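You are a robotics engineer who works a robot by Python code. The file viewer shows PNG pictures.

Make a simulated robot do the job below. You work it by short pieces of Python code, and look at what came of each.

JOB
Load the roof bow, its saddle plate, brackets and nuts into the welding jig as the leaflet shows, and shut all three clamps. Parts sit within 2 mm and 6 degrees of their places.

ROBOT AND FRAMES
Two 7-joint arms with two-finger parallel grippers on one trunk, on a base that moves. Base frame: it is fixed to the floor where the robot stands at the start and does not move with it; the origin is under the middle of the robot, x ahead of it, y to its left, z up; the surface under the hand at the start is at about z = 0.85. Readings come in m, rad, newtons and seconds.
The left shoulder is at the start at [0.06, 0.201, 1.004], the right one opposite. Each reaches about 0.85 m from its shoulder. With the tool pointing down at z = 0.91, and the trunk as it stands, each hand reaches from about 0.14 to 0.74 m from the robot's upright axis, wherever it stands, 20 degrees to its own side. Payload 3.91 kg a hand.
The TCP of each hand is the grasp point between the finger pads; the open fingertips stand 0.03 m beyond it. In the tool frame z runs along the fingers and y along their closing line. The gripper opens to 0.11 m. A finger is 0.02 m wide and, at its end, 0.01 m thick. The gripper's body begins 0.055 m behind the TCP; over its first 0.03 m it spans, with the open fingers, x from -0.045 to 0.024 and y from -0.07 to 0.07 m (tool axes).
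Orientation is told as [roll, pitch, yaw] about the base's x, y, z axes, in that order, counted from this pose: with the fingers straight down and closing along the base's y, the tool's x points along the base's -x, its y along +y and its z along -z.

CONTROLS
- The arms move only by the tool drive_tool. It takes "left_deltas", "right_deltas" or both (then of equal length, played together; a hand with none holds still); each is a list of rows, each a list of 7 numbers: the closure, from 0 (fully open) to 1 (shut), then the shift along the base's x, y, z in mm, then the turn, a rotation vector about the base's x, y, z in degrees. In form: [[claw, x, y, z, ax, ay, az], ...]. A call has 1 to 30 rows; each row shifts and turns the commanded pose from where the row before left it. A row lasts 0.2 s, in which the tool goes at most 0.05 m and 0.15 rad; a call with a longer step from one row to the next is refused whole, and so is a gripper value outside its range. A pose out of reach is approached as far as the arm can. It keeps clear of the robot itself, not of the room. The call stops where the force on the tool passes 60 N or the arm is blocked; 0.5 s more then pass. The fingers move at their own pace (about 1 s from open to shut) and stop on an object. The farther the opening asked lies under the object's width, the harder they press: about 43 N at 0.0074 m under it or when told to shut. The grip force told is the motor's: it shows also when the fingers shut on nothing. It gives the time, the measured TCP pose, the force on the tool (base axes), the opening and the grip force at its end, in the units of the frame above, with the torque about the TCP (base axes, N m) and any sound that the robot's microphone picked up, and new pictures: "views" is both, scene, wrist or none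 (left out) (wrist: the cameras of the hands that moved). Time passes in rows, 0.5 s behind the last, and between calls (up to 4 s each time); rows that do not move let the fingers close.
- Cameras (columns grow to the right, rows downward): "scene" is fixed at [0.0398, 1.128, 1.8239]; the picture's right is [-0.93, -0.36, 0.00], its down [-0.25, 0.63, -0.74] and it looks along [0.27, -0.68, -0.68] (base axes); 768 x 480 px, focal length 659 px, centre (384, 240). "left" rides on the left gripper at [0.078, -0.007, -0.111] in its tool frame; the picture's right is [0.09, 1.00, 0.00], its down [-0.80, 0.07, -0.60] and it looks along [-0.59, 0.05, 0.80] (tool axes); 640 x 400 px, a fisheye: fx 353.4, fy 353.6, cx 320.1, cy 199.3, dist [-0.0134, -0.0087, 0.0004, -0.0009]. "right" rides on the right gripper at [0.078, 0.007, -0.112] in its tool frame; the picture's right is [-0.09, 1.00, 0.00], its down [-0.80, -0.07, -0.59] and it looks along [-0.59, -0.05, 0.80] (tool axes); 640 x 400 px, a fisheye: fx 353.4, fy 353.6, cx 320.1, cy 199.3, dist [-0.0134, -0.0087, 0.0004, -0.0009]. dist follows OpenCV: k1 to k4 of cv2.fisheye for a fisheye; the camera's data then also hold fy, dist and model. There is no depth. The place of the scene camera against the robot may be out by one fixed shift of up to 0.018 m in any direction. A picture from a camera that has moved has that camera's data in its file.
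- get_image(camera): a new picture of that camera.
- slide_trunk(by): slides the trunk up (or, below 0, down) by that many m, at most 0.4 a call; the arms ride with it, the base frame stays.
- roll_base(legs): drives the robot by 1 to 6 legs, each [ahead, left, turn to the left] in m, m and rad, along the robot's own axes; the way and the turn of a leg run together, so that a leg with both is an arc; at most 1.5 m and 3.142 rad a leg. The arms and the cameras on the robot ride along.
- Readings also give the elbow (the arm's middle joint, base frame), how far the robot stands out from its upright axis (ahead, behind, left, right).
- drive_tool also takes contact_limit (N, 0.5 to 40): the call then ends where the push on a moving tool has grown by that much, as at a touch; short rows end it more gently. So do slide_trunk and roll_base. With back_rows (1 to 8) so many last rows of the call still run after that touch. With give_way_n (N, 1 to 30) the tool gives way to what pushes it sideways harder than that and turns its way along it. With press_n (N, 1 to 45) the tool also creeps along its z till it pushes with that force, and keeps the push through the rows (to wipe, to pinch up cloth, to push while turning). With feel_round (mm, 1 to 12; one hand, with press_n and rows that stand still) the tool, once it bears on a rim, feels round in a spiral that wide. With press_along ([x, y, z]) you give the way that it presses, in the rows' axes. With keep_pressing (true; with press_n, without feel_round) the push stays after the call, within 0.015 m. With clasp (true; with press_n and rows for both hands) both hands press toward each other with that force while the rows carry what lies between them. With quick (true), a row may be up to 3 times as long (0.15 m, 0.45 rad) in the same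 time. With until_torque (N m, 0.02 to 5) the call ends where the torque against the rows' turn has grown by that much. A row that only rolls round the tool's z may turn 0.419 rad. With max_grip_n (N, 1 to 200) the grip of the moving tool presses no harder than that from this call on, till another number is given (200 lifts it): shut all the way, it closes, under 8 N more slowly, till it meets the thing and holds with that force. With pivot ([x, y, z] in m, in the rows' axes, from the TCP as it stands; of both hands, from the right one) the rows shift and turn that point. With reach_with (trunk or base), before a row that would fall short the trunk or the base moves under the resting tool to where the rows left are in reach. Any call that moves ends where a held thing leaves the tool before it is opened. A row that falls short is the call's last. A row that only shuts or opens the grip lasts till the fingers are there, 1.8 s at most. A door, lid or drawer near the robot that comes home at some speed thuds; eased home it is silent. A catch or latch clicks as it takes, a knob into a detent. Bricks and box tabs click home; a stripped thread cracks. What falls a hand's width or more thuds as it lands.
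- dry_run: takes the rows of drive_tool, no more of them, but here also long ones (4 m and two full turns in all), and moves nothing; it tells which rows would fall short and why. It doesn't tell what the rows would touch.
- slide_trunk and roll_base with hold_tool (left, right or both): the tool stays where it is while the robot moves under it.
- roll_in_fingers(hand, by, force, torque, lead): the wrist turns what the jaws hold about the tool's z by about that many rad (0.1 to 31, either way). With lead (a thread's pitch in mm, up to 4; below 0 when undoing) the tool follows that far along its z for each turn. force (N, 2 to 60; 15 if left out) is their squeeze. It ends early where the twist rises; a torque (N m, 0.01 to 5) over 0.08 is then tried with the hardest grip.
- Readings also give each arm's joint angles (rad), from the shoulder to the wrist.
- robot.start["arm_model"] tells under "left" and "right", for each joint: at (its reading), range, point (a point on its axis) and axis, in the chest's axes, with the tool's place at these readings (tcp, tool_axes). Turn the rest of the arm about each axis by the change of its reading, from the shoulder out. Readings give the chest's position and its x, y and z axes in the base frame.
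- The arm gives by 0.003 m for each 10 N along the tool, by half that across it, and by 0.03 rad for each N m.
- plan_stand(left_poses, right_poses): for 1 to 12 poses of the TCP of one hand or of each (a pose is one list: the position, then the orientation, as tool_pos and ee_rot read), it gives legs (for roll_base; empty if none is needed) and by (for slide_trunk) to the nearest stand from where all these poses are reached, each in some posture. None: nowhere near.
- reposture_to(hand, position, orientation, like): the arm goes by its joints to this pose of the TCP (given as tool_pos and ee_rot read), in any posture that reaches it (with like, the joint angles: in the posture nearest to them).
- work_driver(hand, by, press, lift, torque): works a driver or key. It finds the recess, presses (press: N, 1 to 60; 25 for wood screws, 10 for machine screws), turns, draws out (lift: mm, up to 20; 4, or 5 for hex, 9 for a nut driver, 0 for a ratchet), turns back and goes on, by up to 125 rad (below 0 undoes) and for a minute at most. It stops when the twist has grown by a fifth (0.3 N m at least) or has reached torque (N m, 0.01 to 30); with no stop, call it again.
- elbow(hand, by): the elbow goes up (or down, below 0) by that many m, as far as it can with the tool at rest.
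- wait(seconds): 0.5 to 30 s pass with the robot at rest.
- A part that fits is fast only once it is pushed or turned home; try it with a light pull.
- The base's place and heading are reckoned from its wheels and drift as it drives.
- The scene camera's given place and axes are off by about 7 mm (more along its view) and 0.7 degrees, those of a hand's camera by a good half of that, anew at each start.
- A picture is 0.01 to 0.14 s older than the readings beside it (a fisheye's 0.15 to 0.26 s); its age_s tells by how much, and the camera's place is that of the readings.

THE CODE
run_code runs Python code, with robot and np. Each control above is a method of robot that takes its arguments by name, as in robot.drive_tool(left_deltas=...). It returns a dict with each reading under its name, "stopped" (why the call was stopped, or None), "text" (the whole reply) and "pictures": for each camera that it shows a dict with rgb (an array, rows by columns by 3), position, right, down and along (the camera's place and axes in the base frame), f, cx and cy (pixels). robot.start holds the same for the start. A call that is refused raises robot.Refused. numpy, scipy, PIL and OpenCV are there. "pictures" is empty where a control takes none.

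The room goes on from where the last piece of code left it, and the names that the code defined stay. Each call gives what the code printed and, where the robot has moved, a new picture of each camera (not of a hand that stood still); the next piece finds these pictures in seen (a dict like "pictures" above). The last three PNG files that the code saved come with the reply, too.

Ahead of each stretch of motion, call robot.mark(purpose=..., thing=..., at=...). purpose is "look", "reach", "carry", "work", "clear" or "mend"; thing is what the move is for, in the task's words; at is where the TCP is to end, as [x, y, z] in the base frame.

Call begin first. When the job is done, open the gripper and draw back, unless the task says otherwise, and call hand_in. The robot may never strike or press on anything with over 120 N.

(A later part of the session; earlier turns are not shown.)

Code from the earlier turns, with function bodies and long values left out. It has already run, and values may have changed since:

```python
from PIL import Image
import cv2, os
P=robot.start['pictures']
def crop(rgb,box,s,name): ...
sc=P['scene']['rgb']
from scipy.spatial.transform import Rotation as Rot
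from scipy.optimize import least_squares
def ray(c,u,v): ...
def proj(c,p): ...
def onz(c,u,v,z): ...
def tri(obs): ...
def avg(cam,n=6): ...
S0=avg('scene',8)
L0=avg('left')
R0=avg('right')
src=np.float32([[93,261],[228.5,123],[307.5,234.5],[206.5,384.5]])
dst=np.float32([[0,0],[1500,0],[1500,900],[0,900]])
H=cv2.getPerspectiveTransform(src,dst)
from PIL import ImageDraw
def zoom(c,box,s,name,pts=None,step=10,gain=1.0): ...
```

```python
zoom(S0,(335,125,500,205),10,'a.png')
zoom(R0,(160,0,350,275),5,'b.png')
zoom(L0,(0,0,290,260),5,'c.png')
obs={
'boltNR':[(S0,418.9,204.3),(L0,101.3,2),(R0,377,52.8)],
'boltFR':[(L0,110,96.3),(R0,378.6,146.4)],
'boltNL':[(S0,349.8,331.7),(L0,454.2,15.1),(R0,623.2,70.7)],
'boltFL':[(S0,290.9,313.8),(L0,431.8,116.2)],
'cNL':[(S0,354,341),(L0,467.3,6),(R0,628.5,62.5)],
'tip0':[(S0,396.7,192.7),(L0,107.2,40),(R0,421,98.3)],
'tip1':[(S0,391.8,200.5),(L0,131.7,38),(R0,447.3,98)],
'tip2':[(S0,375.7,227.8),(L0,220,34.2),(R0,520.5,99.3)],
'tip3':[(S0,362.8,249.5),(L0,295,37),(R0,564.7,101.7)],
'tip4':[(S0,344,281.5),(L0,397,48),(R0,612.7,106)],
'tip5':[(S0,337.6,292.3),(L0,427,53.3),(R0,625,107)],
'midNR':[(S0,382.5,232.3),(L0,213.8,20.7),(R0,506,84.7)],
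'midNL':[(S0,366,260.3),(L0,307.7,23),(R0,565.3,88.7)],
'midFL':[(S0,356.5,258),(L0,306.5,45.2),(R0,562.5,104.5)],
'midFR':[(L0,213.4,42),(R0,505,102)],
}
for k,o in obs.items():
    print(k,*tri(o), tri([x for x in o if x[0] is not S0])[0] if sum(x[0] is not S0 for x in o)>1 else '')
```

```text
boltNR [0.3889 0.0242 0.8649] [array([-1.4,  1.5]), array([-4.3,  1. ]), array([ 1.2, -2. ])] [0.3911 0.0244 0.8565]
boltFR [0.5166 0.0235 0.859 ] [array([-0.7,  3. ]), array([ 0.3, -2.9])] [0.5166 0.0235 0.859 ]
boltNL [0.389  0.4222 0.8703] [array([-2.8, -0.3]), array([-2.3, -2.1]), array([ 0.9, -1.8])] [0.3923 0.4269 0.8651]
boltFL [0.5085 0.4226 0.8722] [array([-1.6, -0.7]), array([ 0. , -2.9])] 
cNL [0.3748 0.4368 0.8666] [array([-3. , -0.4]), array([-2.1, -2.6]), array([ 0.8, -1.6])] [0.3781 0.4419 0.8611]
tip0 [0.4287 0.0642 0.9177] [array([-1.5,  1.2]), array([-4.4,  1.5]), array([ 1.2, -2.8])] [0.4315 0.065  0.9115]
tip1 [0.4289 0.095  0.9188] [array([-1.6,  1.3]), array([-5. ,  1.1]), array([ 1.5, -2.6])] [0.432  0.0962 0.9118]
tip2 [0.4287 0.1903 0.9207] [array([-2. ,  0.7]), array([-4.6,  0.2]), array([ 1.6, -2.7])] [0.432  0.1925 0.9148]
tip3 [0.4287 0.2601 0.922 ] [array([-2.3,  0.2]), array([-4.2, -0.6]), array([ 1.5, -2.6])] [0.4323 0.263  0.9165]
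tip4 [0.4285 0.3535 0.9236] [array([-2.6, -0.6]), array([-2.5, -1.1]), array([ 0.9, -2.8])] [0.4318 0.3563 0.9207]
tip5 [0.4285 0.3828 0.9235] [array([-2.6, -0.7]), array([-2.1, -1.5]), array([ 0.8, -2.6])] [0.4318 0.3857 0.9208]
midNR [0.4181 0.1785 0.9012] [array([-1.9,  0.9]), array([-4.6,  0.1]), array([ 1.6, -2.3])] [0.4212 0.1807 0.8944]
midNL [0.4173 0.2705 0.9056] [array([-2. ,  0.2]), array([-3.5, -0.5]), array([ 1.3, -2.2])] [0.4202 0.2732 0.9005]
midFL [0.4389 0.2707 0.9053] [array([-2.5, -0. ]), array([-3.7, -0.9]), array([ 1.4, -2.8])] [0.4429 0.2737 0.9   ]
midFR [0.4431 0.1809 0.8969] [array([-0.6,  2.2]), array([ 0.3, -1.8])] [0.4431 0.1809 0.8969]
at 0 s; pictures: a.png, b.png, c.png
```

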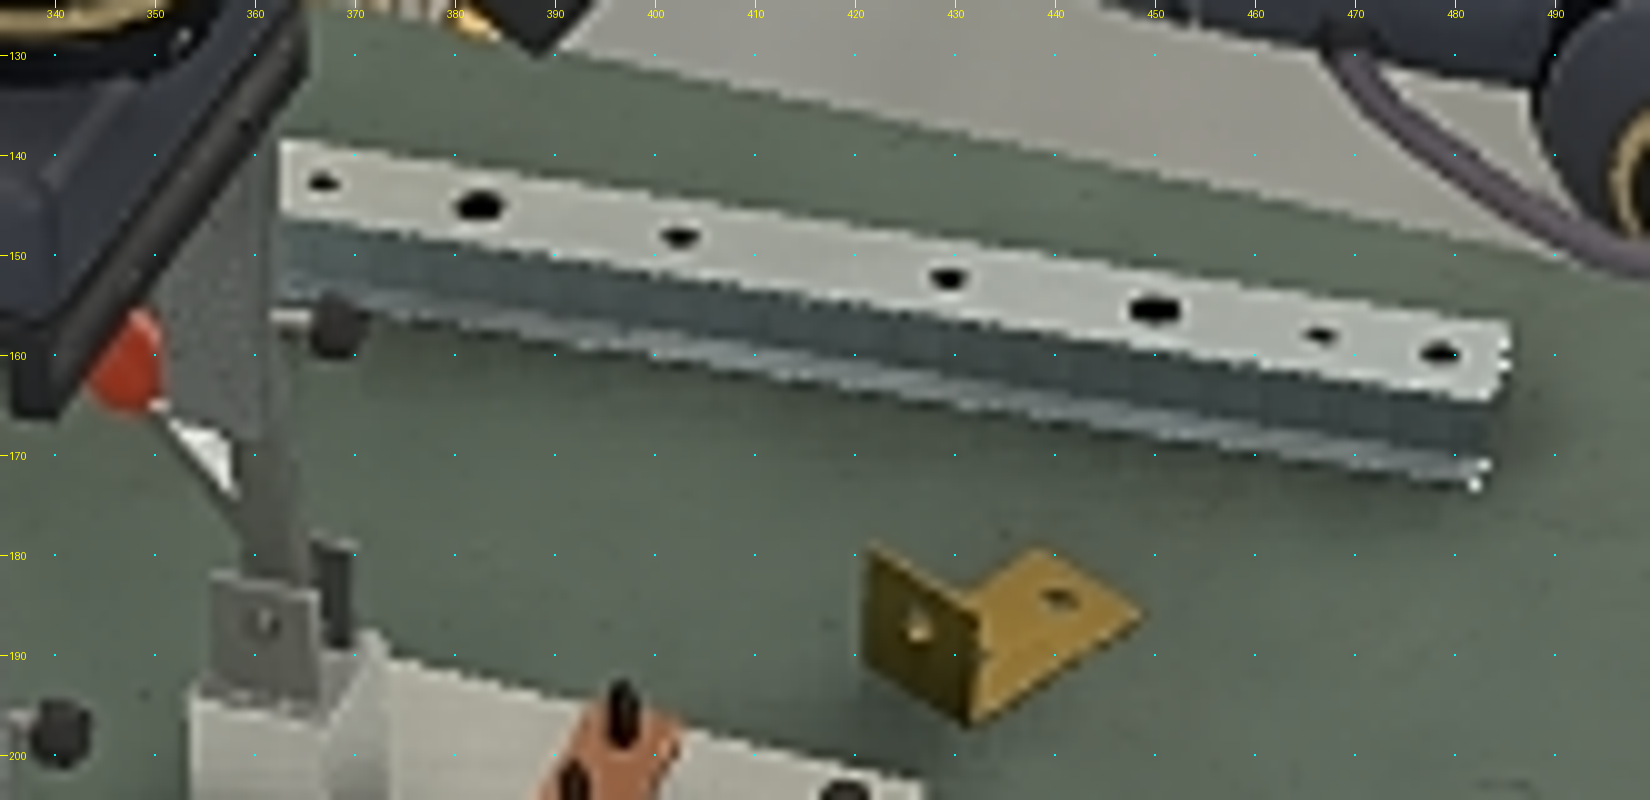

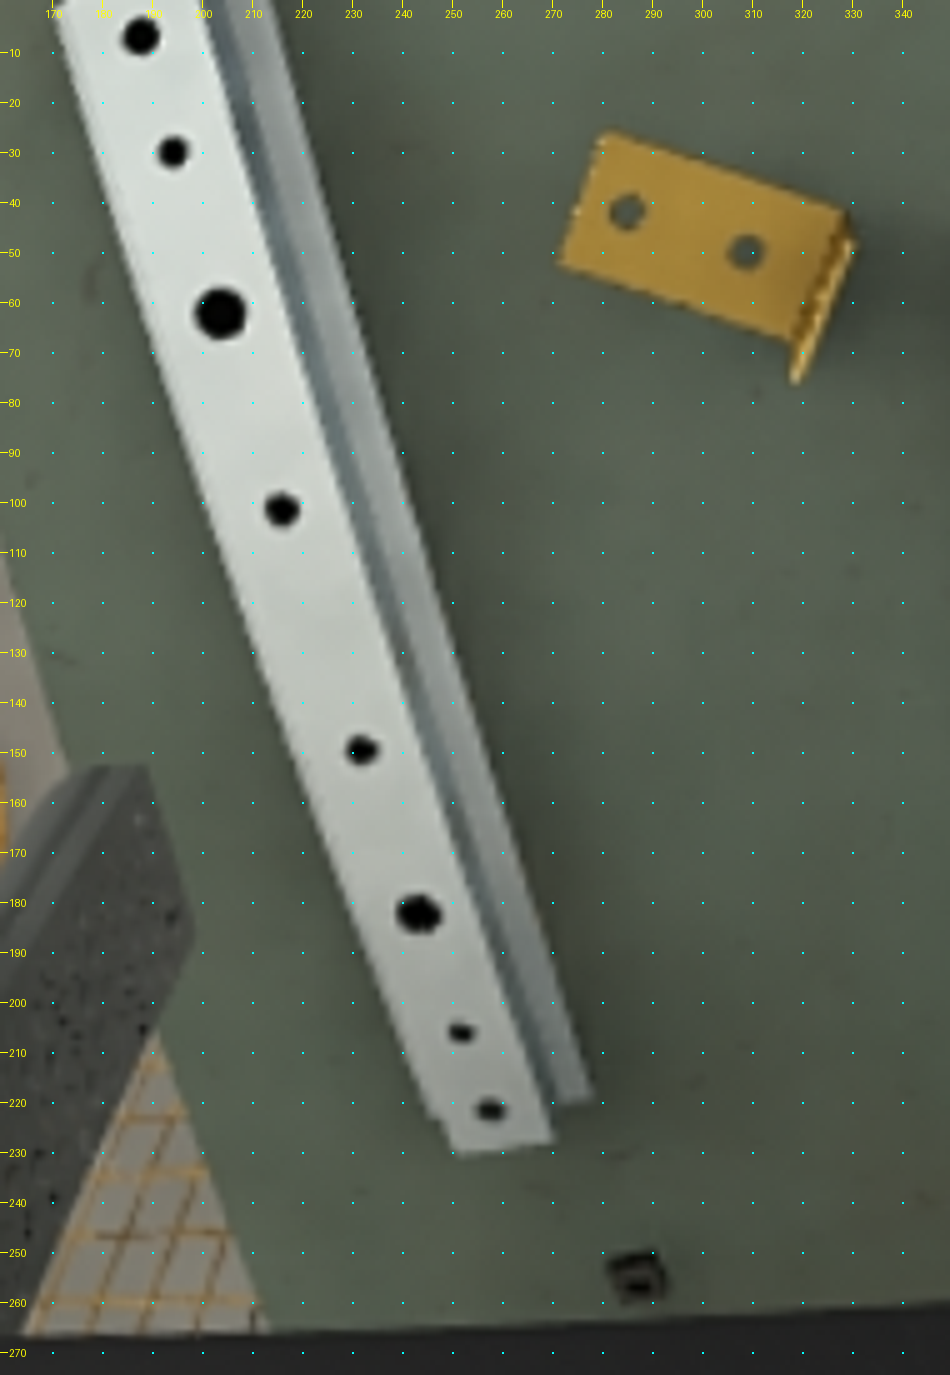

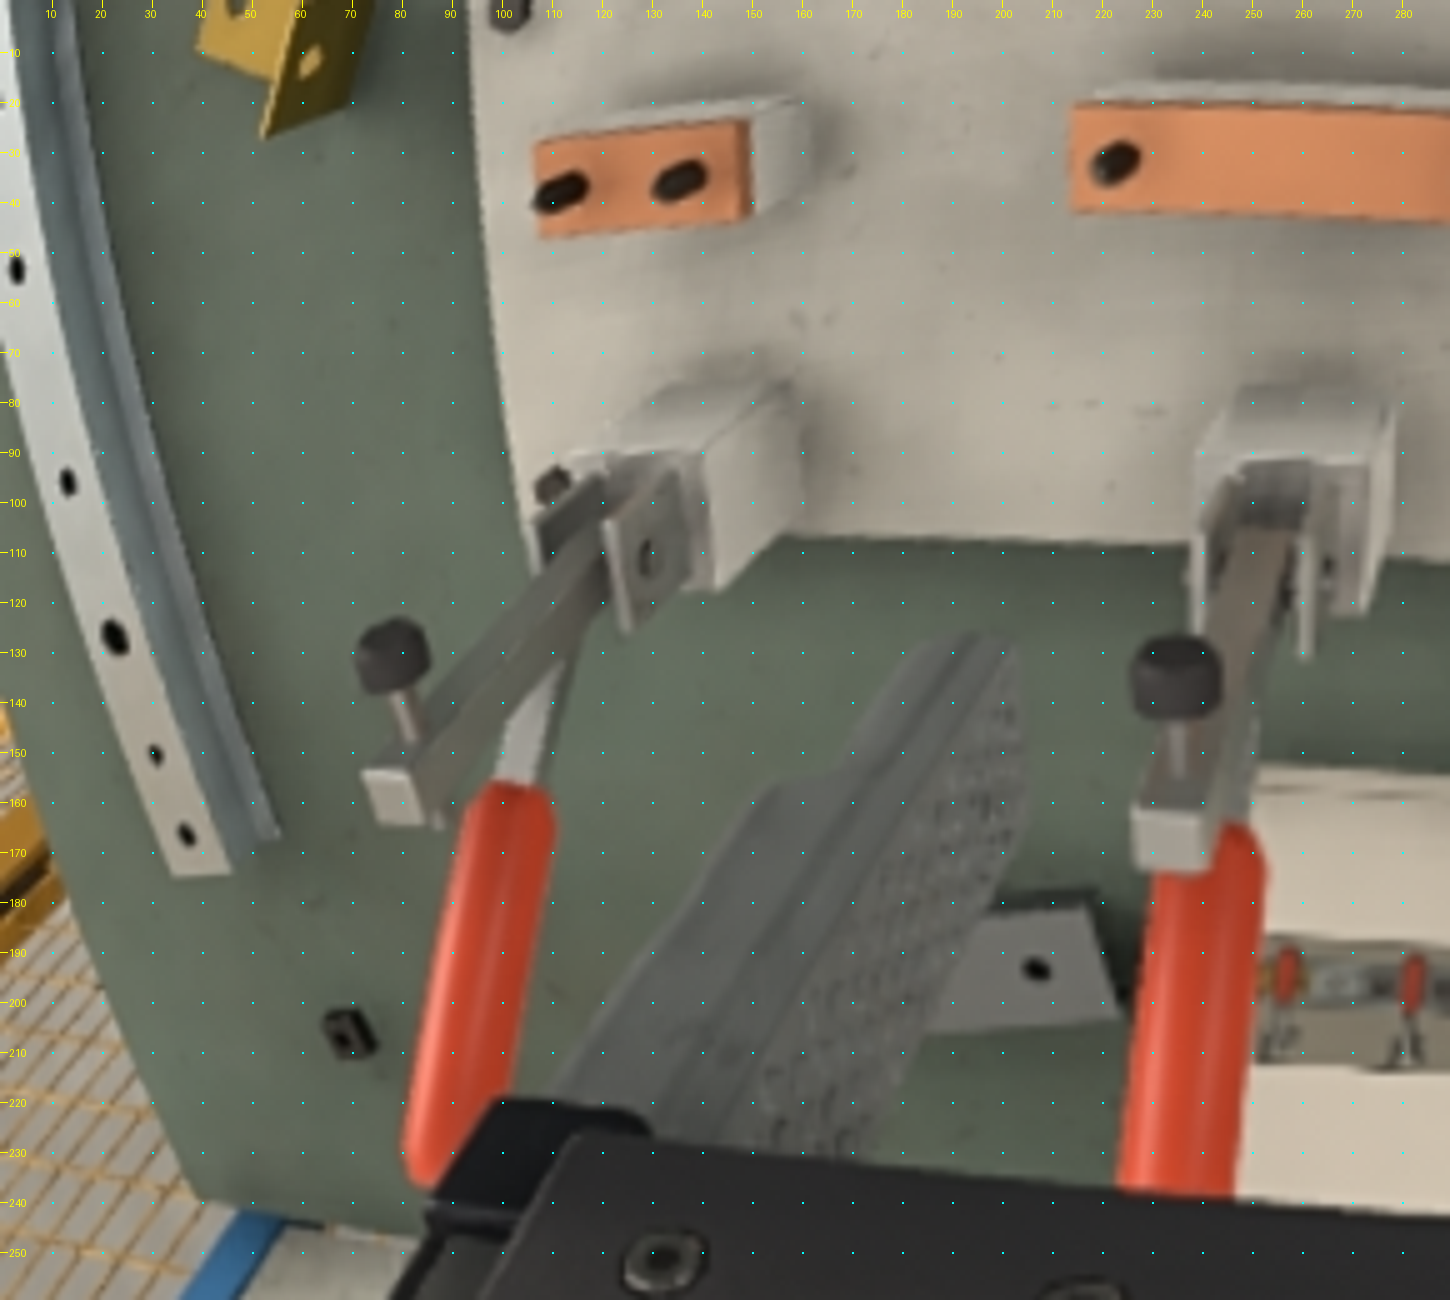

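```python
VIEWS={'S0':('scene',S0),'L0':('left',L0),'R0':('right',R0)}
OBS={}
def add(name,**kw):
    OBS.setdefault(name,{}).update(kw)
for k,o in obs.items():
    for c,u,v in o:
        add(k,**{[n for n,(t,cc) in VIEWS.items() if cc is c][0]:(u,v)})
add('bh0',S0=(478.4,159.8),R0=(187.6,6.7))
add('bh1',S0=(466.5,158),R0=(194.1,29.8))
add('bh2',S0=(449.9,155.4),R0=(203.5,62.2))
add('bh3',S0=(429.3,152.3),R0=(215.9,101.4),L0=(2.8,53.4))
add('bh4',S0=(402.5,148.2),R0=(231.8,149.5),L0=(13.1,96))
add('bh5',S0=(382.5,145.1),R0=(243.3,182.3),L0=(22.4,127))
add('bh6',S0=(366.7,142.7),R0=(251.7,206),L0=(30.7,150.6))
add('bh7',R0=(257.6,221.6),L0=(36.8,166.4))
add('sadR',S0=(299.3,192.6),R0=(410.3,230.6))
add('brA_top1',S0=(421.3,178.8),L0=(52.2,27),R0=(318.5,76))
def corr(c,x):
    c=dict(c); Rm=np.array([c['right'],c['down'],c['along']]).T
    u,_,vt=np.linalg.svd(Rm); Rm=u@vt
    c['position']=np.array(c['position'])+Rm@x[:3]
    R2=Rm@Rot.from_rotvec(x[3:6]).as_matrix()
    c['right'],c['down'],c['along']=R2.T
    return c
CAL={k:np.zeros(6) for k in('scene','left','right')}
LEVEL=[['tip%d'%i for i in range(6)],['boltNR','boltFR','boltNL','boltFL'],['bh%d'%i for i in range(8)],['midNR','midNL','midFL','midFR']]
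EXTRA=[]
PT={}
def ba(verbose=True,vs=(0.0004,0.001)):
    names=[n for n in OBS if len(OBS[n])>1]
    vn=list(VIEWS)
    x0=np.concatenate([CAL['scene'],CAL['left'],CAL['right'],np.zeros(6*len(vn))]+[tri([(corr(VIEWS[v][1],CAL[VIEWS[v][0]]),*uv) for v,uv in OBS[n].items()])[0] for n in names])
    o=18+6*len(vn)
    byv={v:([i for i,n in enumerate(names) if v in OBS[n]],np.array([OBS[n][v] for n in names if v in OBS[n]])) for v in vn}
    def un(x):
        cal={'scene':x[:6],'left':x[6:12],'right':x[12:18]}
        cams={v:corr(VIEWS[v][1],cal[VIEWS[v][0]]+x[18+6*i:24+6*i]) for i,v in enumerate(vn)}
        return cal,cams,x[o:].reshape(-1,3)
    def f(x):
        cal,cams,pts=un(x)
        r=[x[:3]/0.009,x[3:6]/0.009,x[6:9]/0.003,x[9:12]/0.005,x[12:15]/0.003,x[15:18]/0.005]
        for i,v in enumerate(vn):
            k=0.01 if VIEWS[v][0]=='scene' else 1
            r+=[x[18+6*i:21+6*i]/(vs[0]*k),x[21+6*i:24+6*i]/(vs[1]*k)]
            if len(byv[v][0]): r.append(((proj(cams[v],pts[byv[v][0]])-byv[v][1])/0.4).ravel())
        D=dict(zip(names,pts))
        for g in LEVEL:
            z=np.array([D[n][2] for n in g if n in D])
            if len(z): r.append((z-z.mean())/0.0002)
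        for e in EXTRA: r.append(np.atleast_1d(e(D,cal)).ravel())
        return np.concatenate(r)
    s=least_squares(f,x0,loss='soft_l1',x_scale=0.001)
    cal,cams,pts=un(s.x); CAL.update(cal); PT.update(dict(zip(names,pts)))
    global CAMS; CAMS=cams
    sd=np.sqrt(np.diag(np.linalg.inv(s.jac.T@s.jac)))
    for i,k in enumerate(cal): print(k,(cal[k]*1000).round(1),'sd',(sd[6*i:6*i+6]*1000).round(1))
    if verbose:
        for i,n in enumerate(names):
            if verbose is True or any(n.startswith(p) for p in verbose):
                print(n,pts[i],(sd[o+3*i:o+3*i+3]*1000).round(1),{v:tuple((proj(cams[v],pts[i])-uv).round(1).tolist()) for v,uv in OBS[n].items()})
ba()
zoom(S0,(250,140,390,310),8,'a.png')
zoom(R0,(385,120,640,290),6,'b.png')
zoom(L0,(200,80,460,260),6,'c.png')
```

```text
scene [-2.6 -1.3 -8.  -1.5 -0.9 11.7] sd [ 5.3  6.1 12.4  3.6  3.5  3.8]
left [-4.3  1.4 -2.9  1.2 -1.5 -4.1] sd [3.9 2.8 3.6 3.6 3.1 3.6]
right [ 2.6 -2.8  3.3  2.8 -1.1 -2. ] sd [4.1 3.1 3.6 4.2 3.3 3.4]
boltNR [0.3886 0.0237 0.867 ] [3.5 4.  5.4] {'S0': (0.0, -0.0), 'L0': (0.1, -0.2), 'R0': (-0.1, 0.2)}
boltFR [0.5117 0.0229 0.867 ] [4.  4.1 5.4] {'L0': (0.3, 0.3), 'R0': (-0.3, -0.5)}
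boltNL [0.3902 0.4217 0.8669] [3.5 4.7 5.4] {'S0': (0.2, -0.1), 'L0': (-0.1, -0.0), 'R0': (0.5, 0.2)}
boltFL [0.5141 0.4209 0.867 ] [4.  4.7 5.4] {'S0': (-0.1, -0.1), 'L0': (0.0, -0.1)}
cNL [0.3761 0.4367 0.8623] [3.5 4.7 5.5] {'S0': (-0.1, 0.2), 'L0': (-0.2, -0.2), 'R0': (0.2, 0.3)}
tip0 [0.4281 0.0633 0.9198] [3.5 3.9 5. ] {'S0': (0.1, -0.1), 'L0': (-0.1, 0.0), 'R0': (0.1, 0.0)}
tip1 [0.4286 0.0936 0.9198] [3.5 3.8 5. ] {'S0': (0.0, 0.3), 'L0': (-0.3, -0.1), 'R0': (0.2, 0.2)}
tip2 [0.4291 0.1881 0.9198] [3.4 3.8 5. ] {'S0': (0.0, 0.1), 'L0': (-0.0, 0.1), 'R0': (0.0, -0.1)}
tip3 [0.4297 0.258  0.9198] [3.4 3.9 5. ] {'S0': (-0.1, 0.1), 'L0': (-0.1, 0.0), 'R0': (0.1, -0.1)}
tip4 [0.4299 0.3522 0.9198] [3.5 4.3 5. ] {'S0': (-0.1, -0.0), 'L0': (0.1, 0.1), 'R0': (-0.3, -0.5)}
tip5 [0.4301 0.3818 0.9198] [3.5 4.4 5. ] {'S0': (-0.1, -0.1), 'L0': (0.1, 0.0), 'R0': (-0.1, -0.2)}
midNR [0.418  0.1768 0.9024] [3.4 3.8 5.1] {'S0': (0.2, -0.4), 'L0': (-0.2, -0.1), 'R0': (1.1, 0.4)}
midNL [0.4181 0.2682 0.9025] [3.4 3.9 5.1] {'S0': (0.4, 0.2), 'L0': (0.2, 0.2), 'R0': (-0.5, -0.1)}
midFL [0.4402 0.2687 0.9025] [3.5 3.9 5.1] {'S0': (-0.4, -0.0), 'L0': (0.1, -0.0), 'R0': (-0.2, -0.2)}
midFR [0.4401 0.1766 0.9025] [3.5 3.8 5.1] {'L0': (0.1, -0.1), 'R0': (-0.1, 0.1)}
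bh0 [ 0.305  -0.1855  0.8705] [3.6 5.3 5.7] {'S0': (0.0, 0.0), 'R0': (0.0, 0.0)}
bh1 [ 0.3345 -0.1827  0.8705] [3.6 5.3 5.7] {'S0': (0.0, 0.0), 'R0': (0.0, 0.0)}
bh2 [ 0.3761 -0.1791  0.8705] [3.6 5.3 5.7] {'S0': (0.0, 0.0), 'R0': (0.0, 0.0)}
bh3 [ 0.4283 -0.1741  0.8705] [3.8 5.2 5.7] {'S0': (0.0, -0.0), 'R0': (-0.0, -0.0), 'L0': (0.1, 0.0)}
bh4 [ 0.4974 -0.1678  0.8705] [4.1 5.2 5.7] {'S0': (-0.1, -0.0), 'R0': (0.0, 0.0), 'L0': (-0.0, -0.1)}
bh5 [ 0.5498 -0.163   0.8705] [4.4 5.2 5.7] {'S0': (-0.1, 0.0), 'R0': (-0.0, 0.0), 'L0': (0.0, -0.1)}
bh6 [ 0.5915 -0.1593  0.8705] [4.7 5.2 5.7] {'S0': (-0.1, -0.0), 'R0': (0.1, 0.1), 'L0': (-0.1, -0.1)}
bh7 [ 0.621  -0.1565  0.8705] [4.9 5.2 5.7] {'R0': (0.0, -0.0), 'L0': (-0.0, 0.0)}
sadR [0.6669 0.0758 0.863 ] [5.  4.1 5.8] {'S0': (0.0, 0.1), 'R0': (-0.0, 0.0)}
brA_top1 [ 0.4068 -0.0453  0.8855] [3.6 4.3 5.4] {'S0': (-0.1, 0.0), 'L0': (-0.1, 0.2), 'R0': (0.0, -0.2)}
at 0 s; pictures: a.png, b.png, c.png
```

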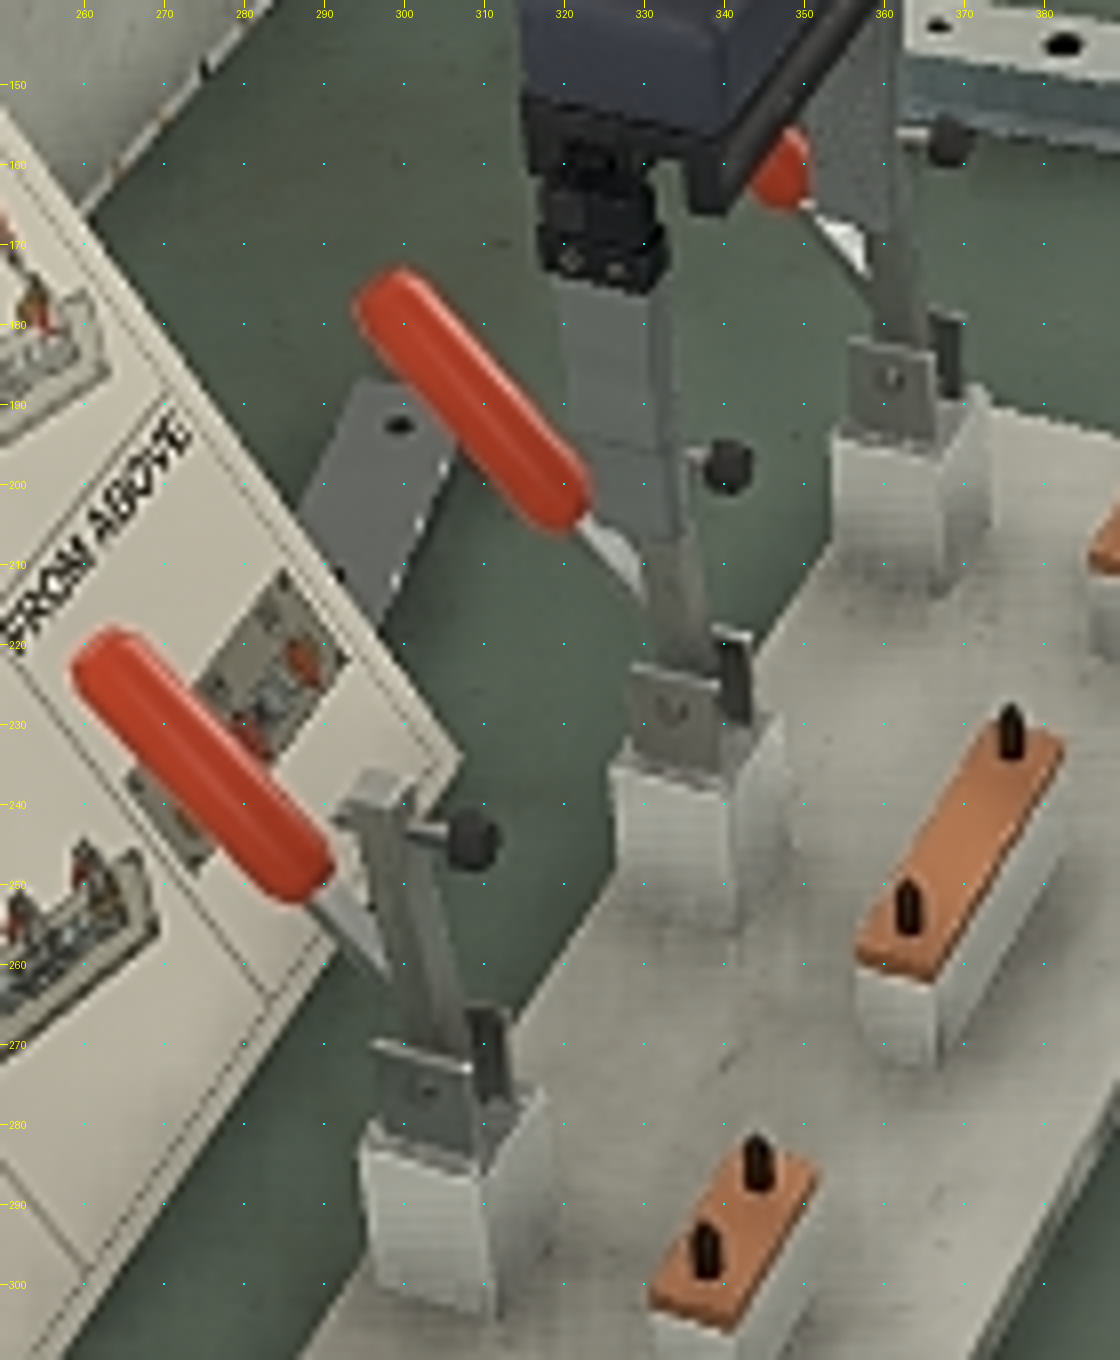

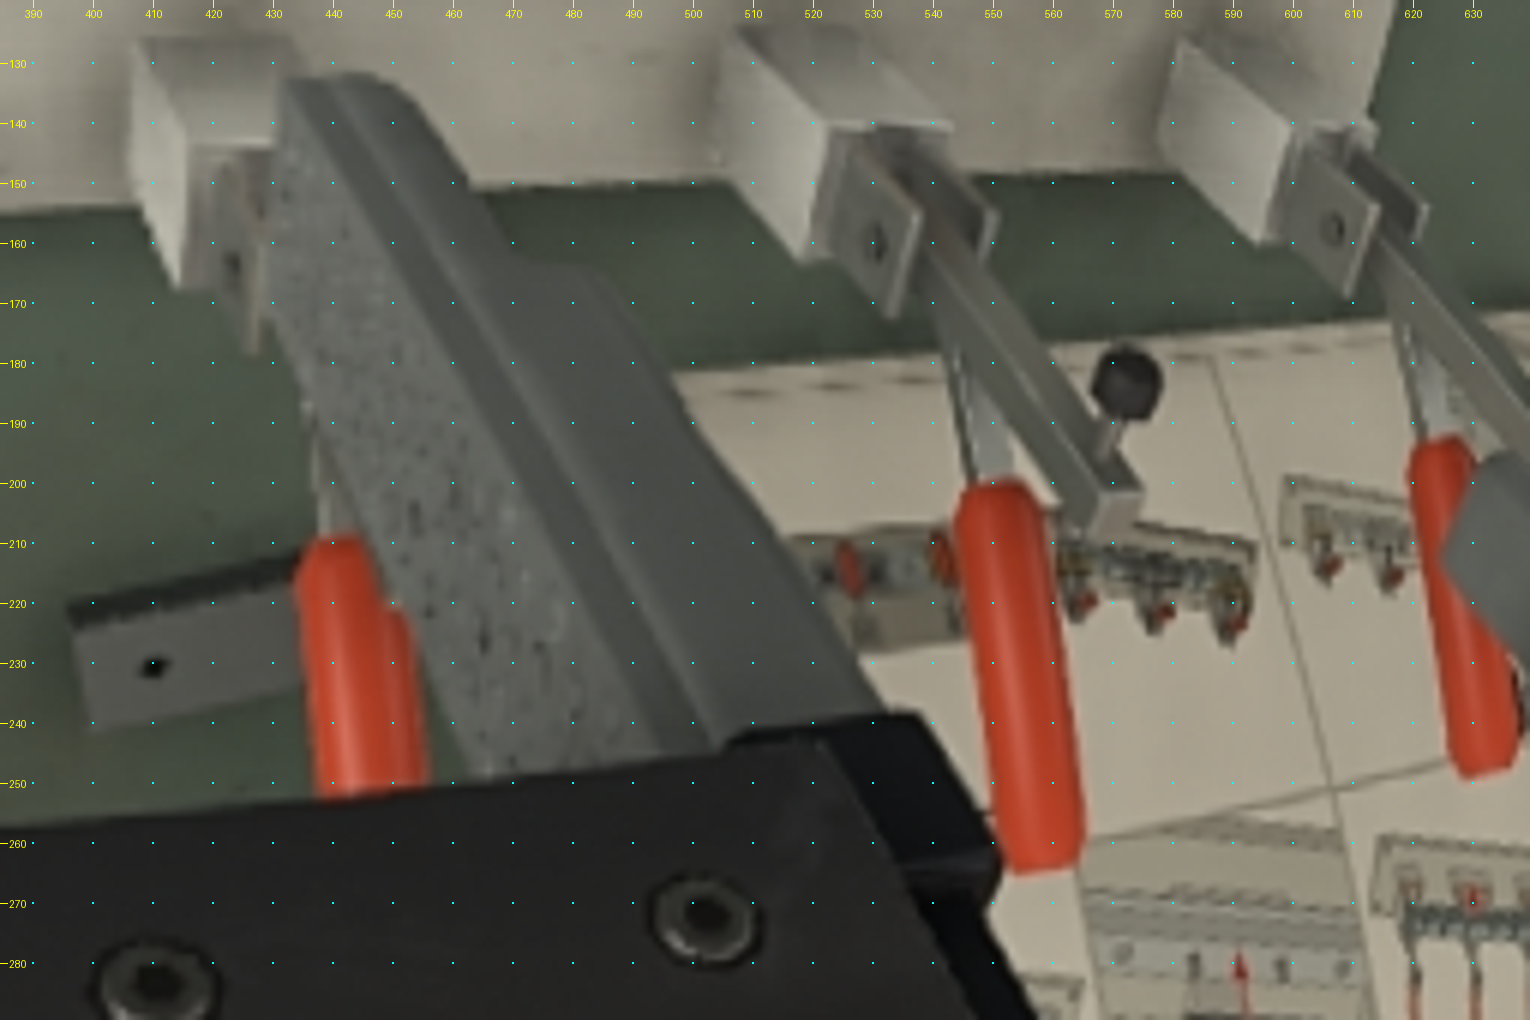

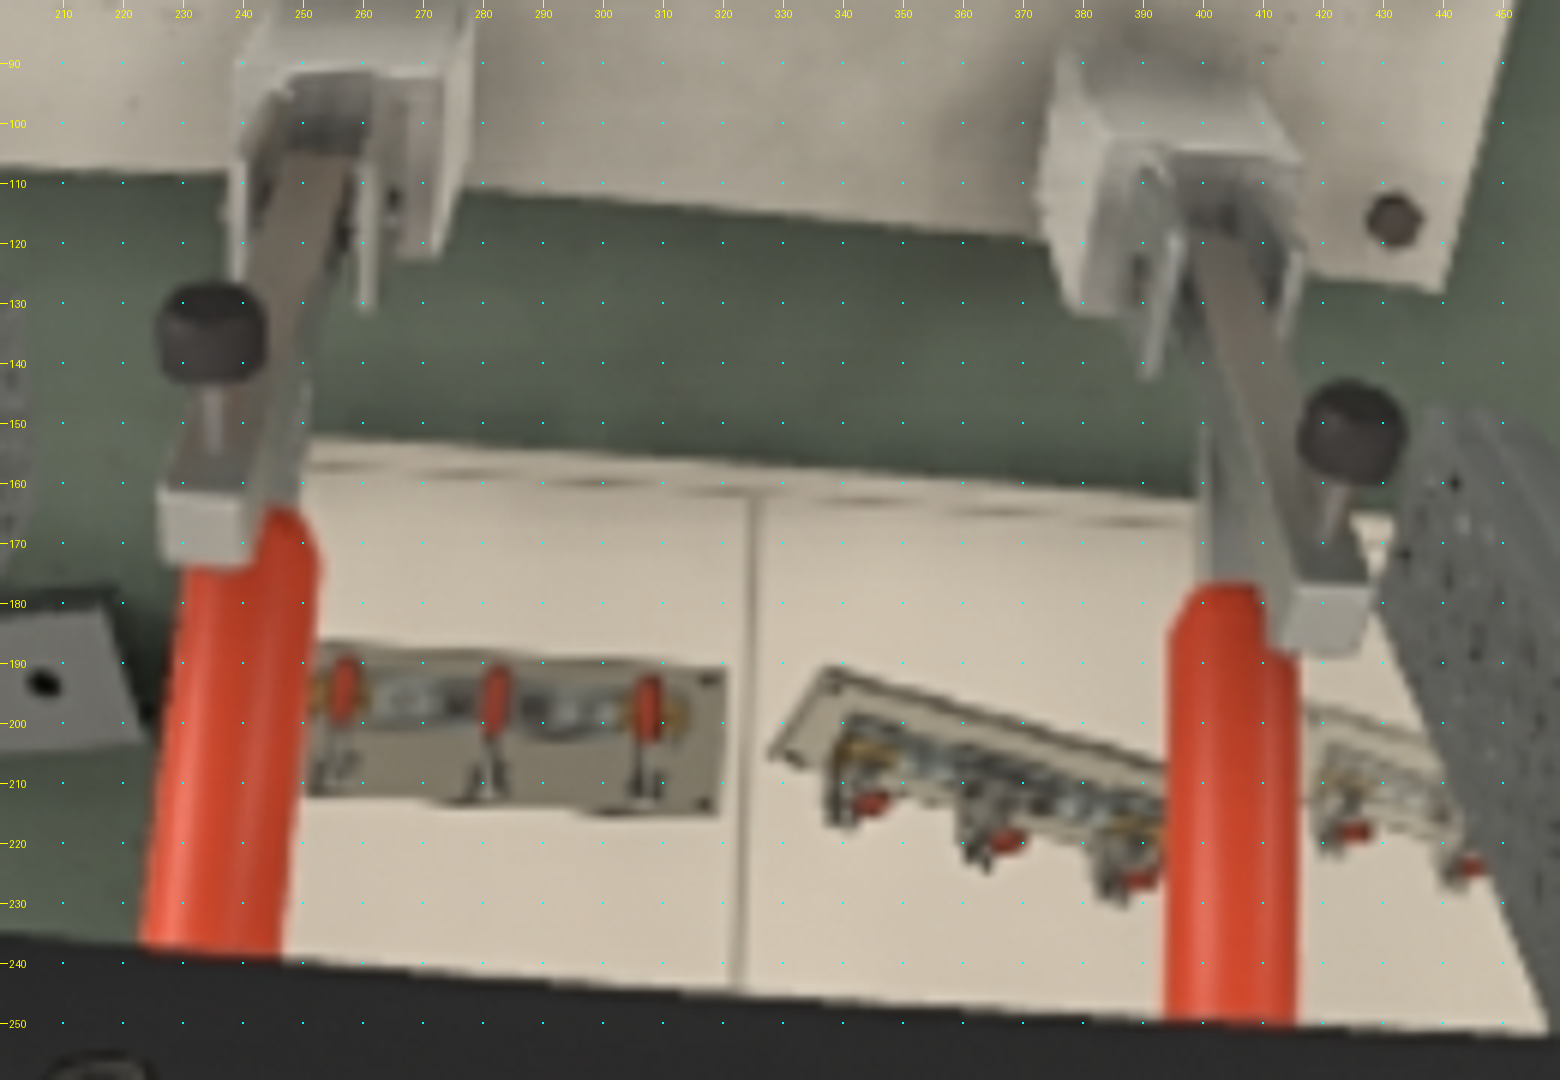

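```python
add('footM',S0=(340.4,197.8),L0=(234.7,135),R0=(572.2,183.3))
add('footR',S0=(368.3,157.5),L0=(78.2,131))
add('footL',S0=(308.5,244.5),L0=(424.8,151.7))
add('nut2',L0=(68.3,207),R0=(287.2,256))
ba(['foot','nut'])
def T(**kw): 
    return tri([(CAMS[k],*v) for k,v in kw.items()])
print('armtopM',T(L0=(233.5,167.5),R0=(570.7,204.5)))
print('armtopL',T(L0=(420.5,182.7),S0=(297.5,237.7)))
print('handle top M',T(S0=(297,175.5),R0=(558.5,262)))
print('handle bot M',T(S0=(321,203.5),R0=(550,202),L0=(244.5,168)))
print('handle top L',T(S0=(261.5,220.5),R0=(632.3,246.5)))
print('handle bot L',T(S0=(288.5,250),R0=(624.5,194.5),L0=(404,181)))
print('pivot R(+y side)',T(S0=(361,186.5),L0=(129.3,111)))
for nm,c,uv,y in [('pivM+',CAMS['S0'],(333.6,228),0.234),('pivM-',CAMS['R0'],(530.5,160),0.212),('pivL+',CAMS['S0'],(303,276),0.378),('pivL-',CAMS['R0'],(606.7,157.5),0.356)]:
    d=ray(c,*uv); print(nm,c['position']+d*(y-c['position'][1])/d[1])
print('cheek',T(S0=(366,184),L0=(121.3,103.5)),T(S0=(355.7,181.7),L0=(125,125.5)))
for uv in [(307.5,234.5),(206.5,384.5),(118.5,355)]: print('leaflet bottom',onz(CAMS['S0'],*uv,0.853))
print('leaf top right',T(S0=(228.5,123),R0=(570,367)))
for uv,y in [((228.5,123),0.16),((93,261),0.6)]:
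    c=CAMS['S0'];d=ray(c,*uv); print(c['position']+d*(y-c['position'][1])/d[1])
print('saddle',[onz(CAMS['L0'],*uv,0.863) for uv in [(206.8,193.3),(216.7,181),(223.3,203)]],[onz(CAMS['R0'],*uv,0.863) for uv in [(396.5,225),(399.8,241.5)]])
print('brA',[onz(CAMS['R0'],*uv,0.853) for uv in [(285,42),(308.7,50),(280,25.5),(270.5,52),(329,41.5),(318.5,68)]])
print('brB',[onz(CAMS['S0'],*uv,0.853) for uv in [(407.2,326.2),(397,322.7),(415,320),(404,348),(422,345.3)]])
print('nut1',[onz(CAMS['S0'],*uv,0.857) for uv in [(445.3,300.2),(440.7,297.7),(449,297.5),(449.8,303.3),(441.3,303.7)]])
print('bow',[onz(CAMS['R0'],*uv,0.8705) for uv in [(250.3,230),(270.3,228),(190,61),(217,55)]],[onz(CAMS['R0'],*uv,0.851) for uv in [(278.3,219.5),(245.5,223)]])
zoom(S0,(160,135,285,300),9,'a.png',step=1000)
Image.fromarray(R0['rgb'][170:370,520:640][::-1,::-1]).resize((840,1400),Image.LANCZOS).save('b.png')
zoom(S0,(295,0,520,215),6,'c.png',gain=1.6)
```

```text
scene [ -2.1  -3.9 -10.1  -3.3  -1.5  11.4] sd [ 5.2  5.9 14.1  3.3  3.5  3.8]
left [-4.2  1.1 -2.5  0.4 -2.  -4.4] sd [4.1 2.7 3.4 3.3 3.1 3.6]
right [ 2.9 -2.5  3.4  2.8 -1.8 -2.2] sd [4.4 2.9 3.5 3.9 3.3 3.5]
footM [0.4886 0.2226 1.0107] [3.5 4.  4.4] {'S0': (0.2, -0.2), 'L0': (0.1, -0.0), 'R0': (-0.1, 0.1)}
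footR [0.4894 0.0759 1.0083] [4.1 5.5 6. ] {'S0': (-0.3, -0.1), 'L0': (-0.0, -0.1)}
footL [0.4892 0.3671 1.011 ] [3.6 4.7 4.5] {'S0': (-0.1, -0.1), 'L0': (0.0, -0.1)}
nut2 [ 0.7093 -0.1258  0.8581] [5.8 5.5 6.2] {'L0': (0.0, -0.1), 'R0': (-0.0, 0.1)}
armtopM (array([0.5108, 0.2229, 1.0201]), [array([ 0.1, -0.6]), array([-0. ,  0.5])])
armtopL (array([0.511 , 0.3666, 1.0207]), [array([ 0.1, -0.8]), array([-0.3, -0.2])])
handle top M (array([0.5809, 0.2221, 1.0399]), [array([0.2, 0.3]), array([-0. ,  0.5])])
handle bot M (array([0.5341, 0.2231, 0.9829]), [array([-0.4, -0.1]), array([ 0.3, -0.3]), array([-0.7, -0.5])])
handle top L (array([0.5816, 0.3663, 1.0397]), [array([0.2, 0.2]), array([-0. ,  0.4])])
handle bot L (array([0.5342, 0.3667, 0.9831]), [array([-0.4, -0.6]), array([-0.4, -0.3]), array([ 0.9, -0.9])])
pivot R(+y side) (array([0.5013, 0.0926, 0.9389]), [array([-0.1, -0. ]), array([-0. , -0.1])])
pivM+ [0.5036 0.234  0.935 ]
pivM- [0.5054 0.212  0.9326]
pivL+ [0.5027 0.378  0.9339]
pivL- [0.5052 0.356  0.933 ]
cheek (array([0.4908, 0.088 , 0.9451]), [array([0.1, 0. ]), array([0. , 0.3])]) (array([0.5153, 0.0879, 0.9448]), [array([0.1, 0. ]), array([0. , 0.1])])
leaflet bottom [0.5912 0.1918 0.853 ]
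leaflet bottom [0.5869 0.6111 0.853 ]
leaflet bottom [0.7749 0.6124 0.853 ]
leaf top right (array([0.6955, 0.2499, 1.1416]), [array([2.5, 5.4]), array([-1.4,  8.2])])
[0.7656 0.16   1.0837]
[0.7513 0.6    1.094 ]
saddle [array([0.6547, 0.1443, 0.863 ]), array([0.6331, 0.1605, 0.863 ]), array([0.6693, 0.167 , 0.863 ])] [array([0.653 , 0.0527, 0.863 ]), array([0.6889, 0.0599, 0.863 ])]
brA [array([ 0.3698, -0.0816,  0.853 ]), array([ 0.3827, -0.0549,  0.853 ]), array([ 0.3488, -0.085 ,  0.853 ]), array([ 0.38  , -0.1003,  0.853 ]), array([ 0.3744, -0.0302,  0.853 ]), array([ 0.4064, -0.0455,  0.853 ])]
brB [array([0.2979, 0.3608, 0.853 ]), array([0.3192, 0.3595, 0.853 ]), array([0.2889, 0.341 , 0.853 ]), array([0.2861, 0.4121, 0.853 ]), array([0.2568, 0.3944, 0.853 ])]
nut1 [array([0.2483, 0.275 , 0.857 ]), array([0.2588, 0.2718, 0.857 ]), array([0.2436, 0.2656, 0.857 ]), array([0.2376, 0.2798, 0.857 ]), array([0.253 , 0.2866, 0.857 ])]
bow [array([ 0.6369, -0.1714,  0.8705]), array([ 0.6353, -0.1396,  0.8705]), array([ 0.3716, -0.1959,  0.8705]), array([ 0.3704, -0.1608,  0.8705])] [array([ 0.6355, -0.1292,  0.851 ]), array([ 0.6385, -0.1828,  0.851 ])]
at 0 s; pictures: a.png, b.png, c.png
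```

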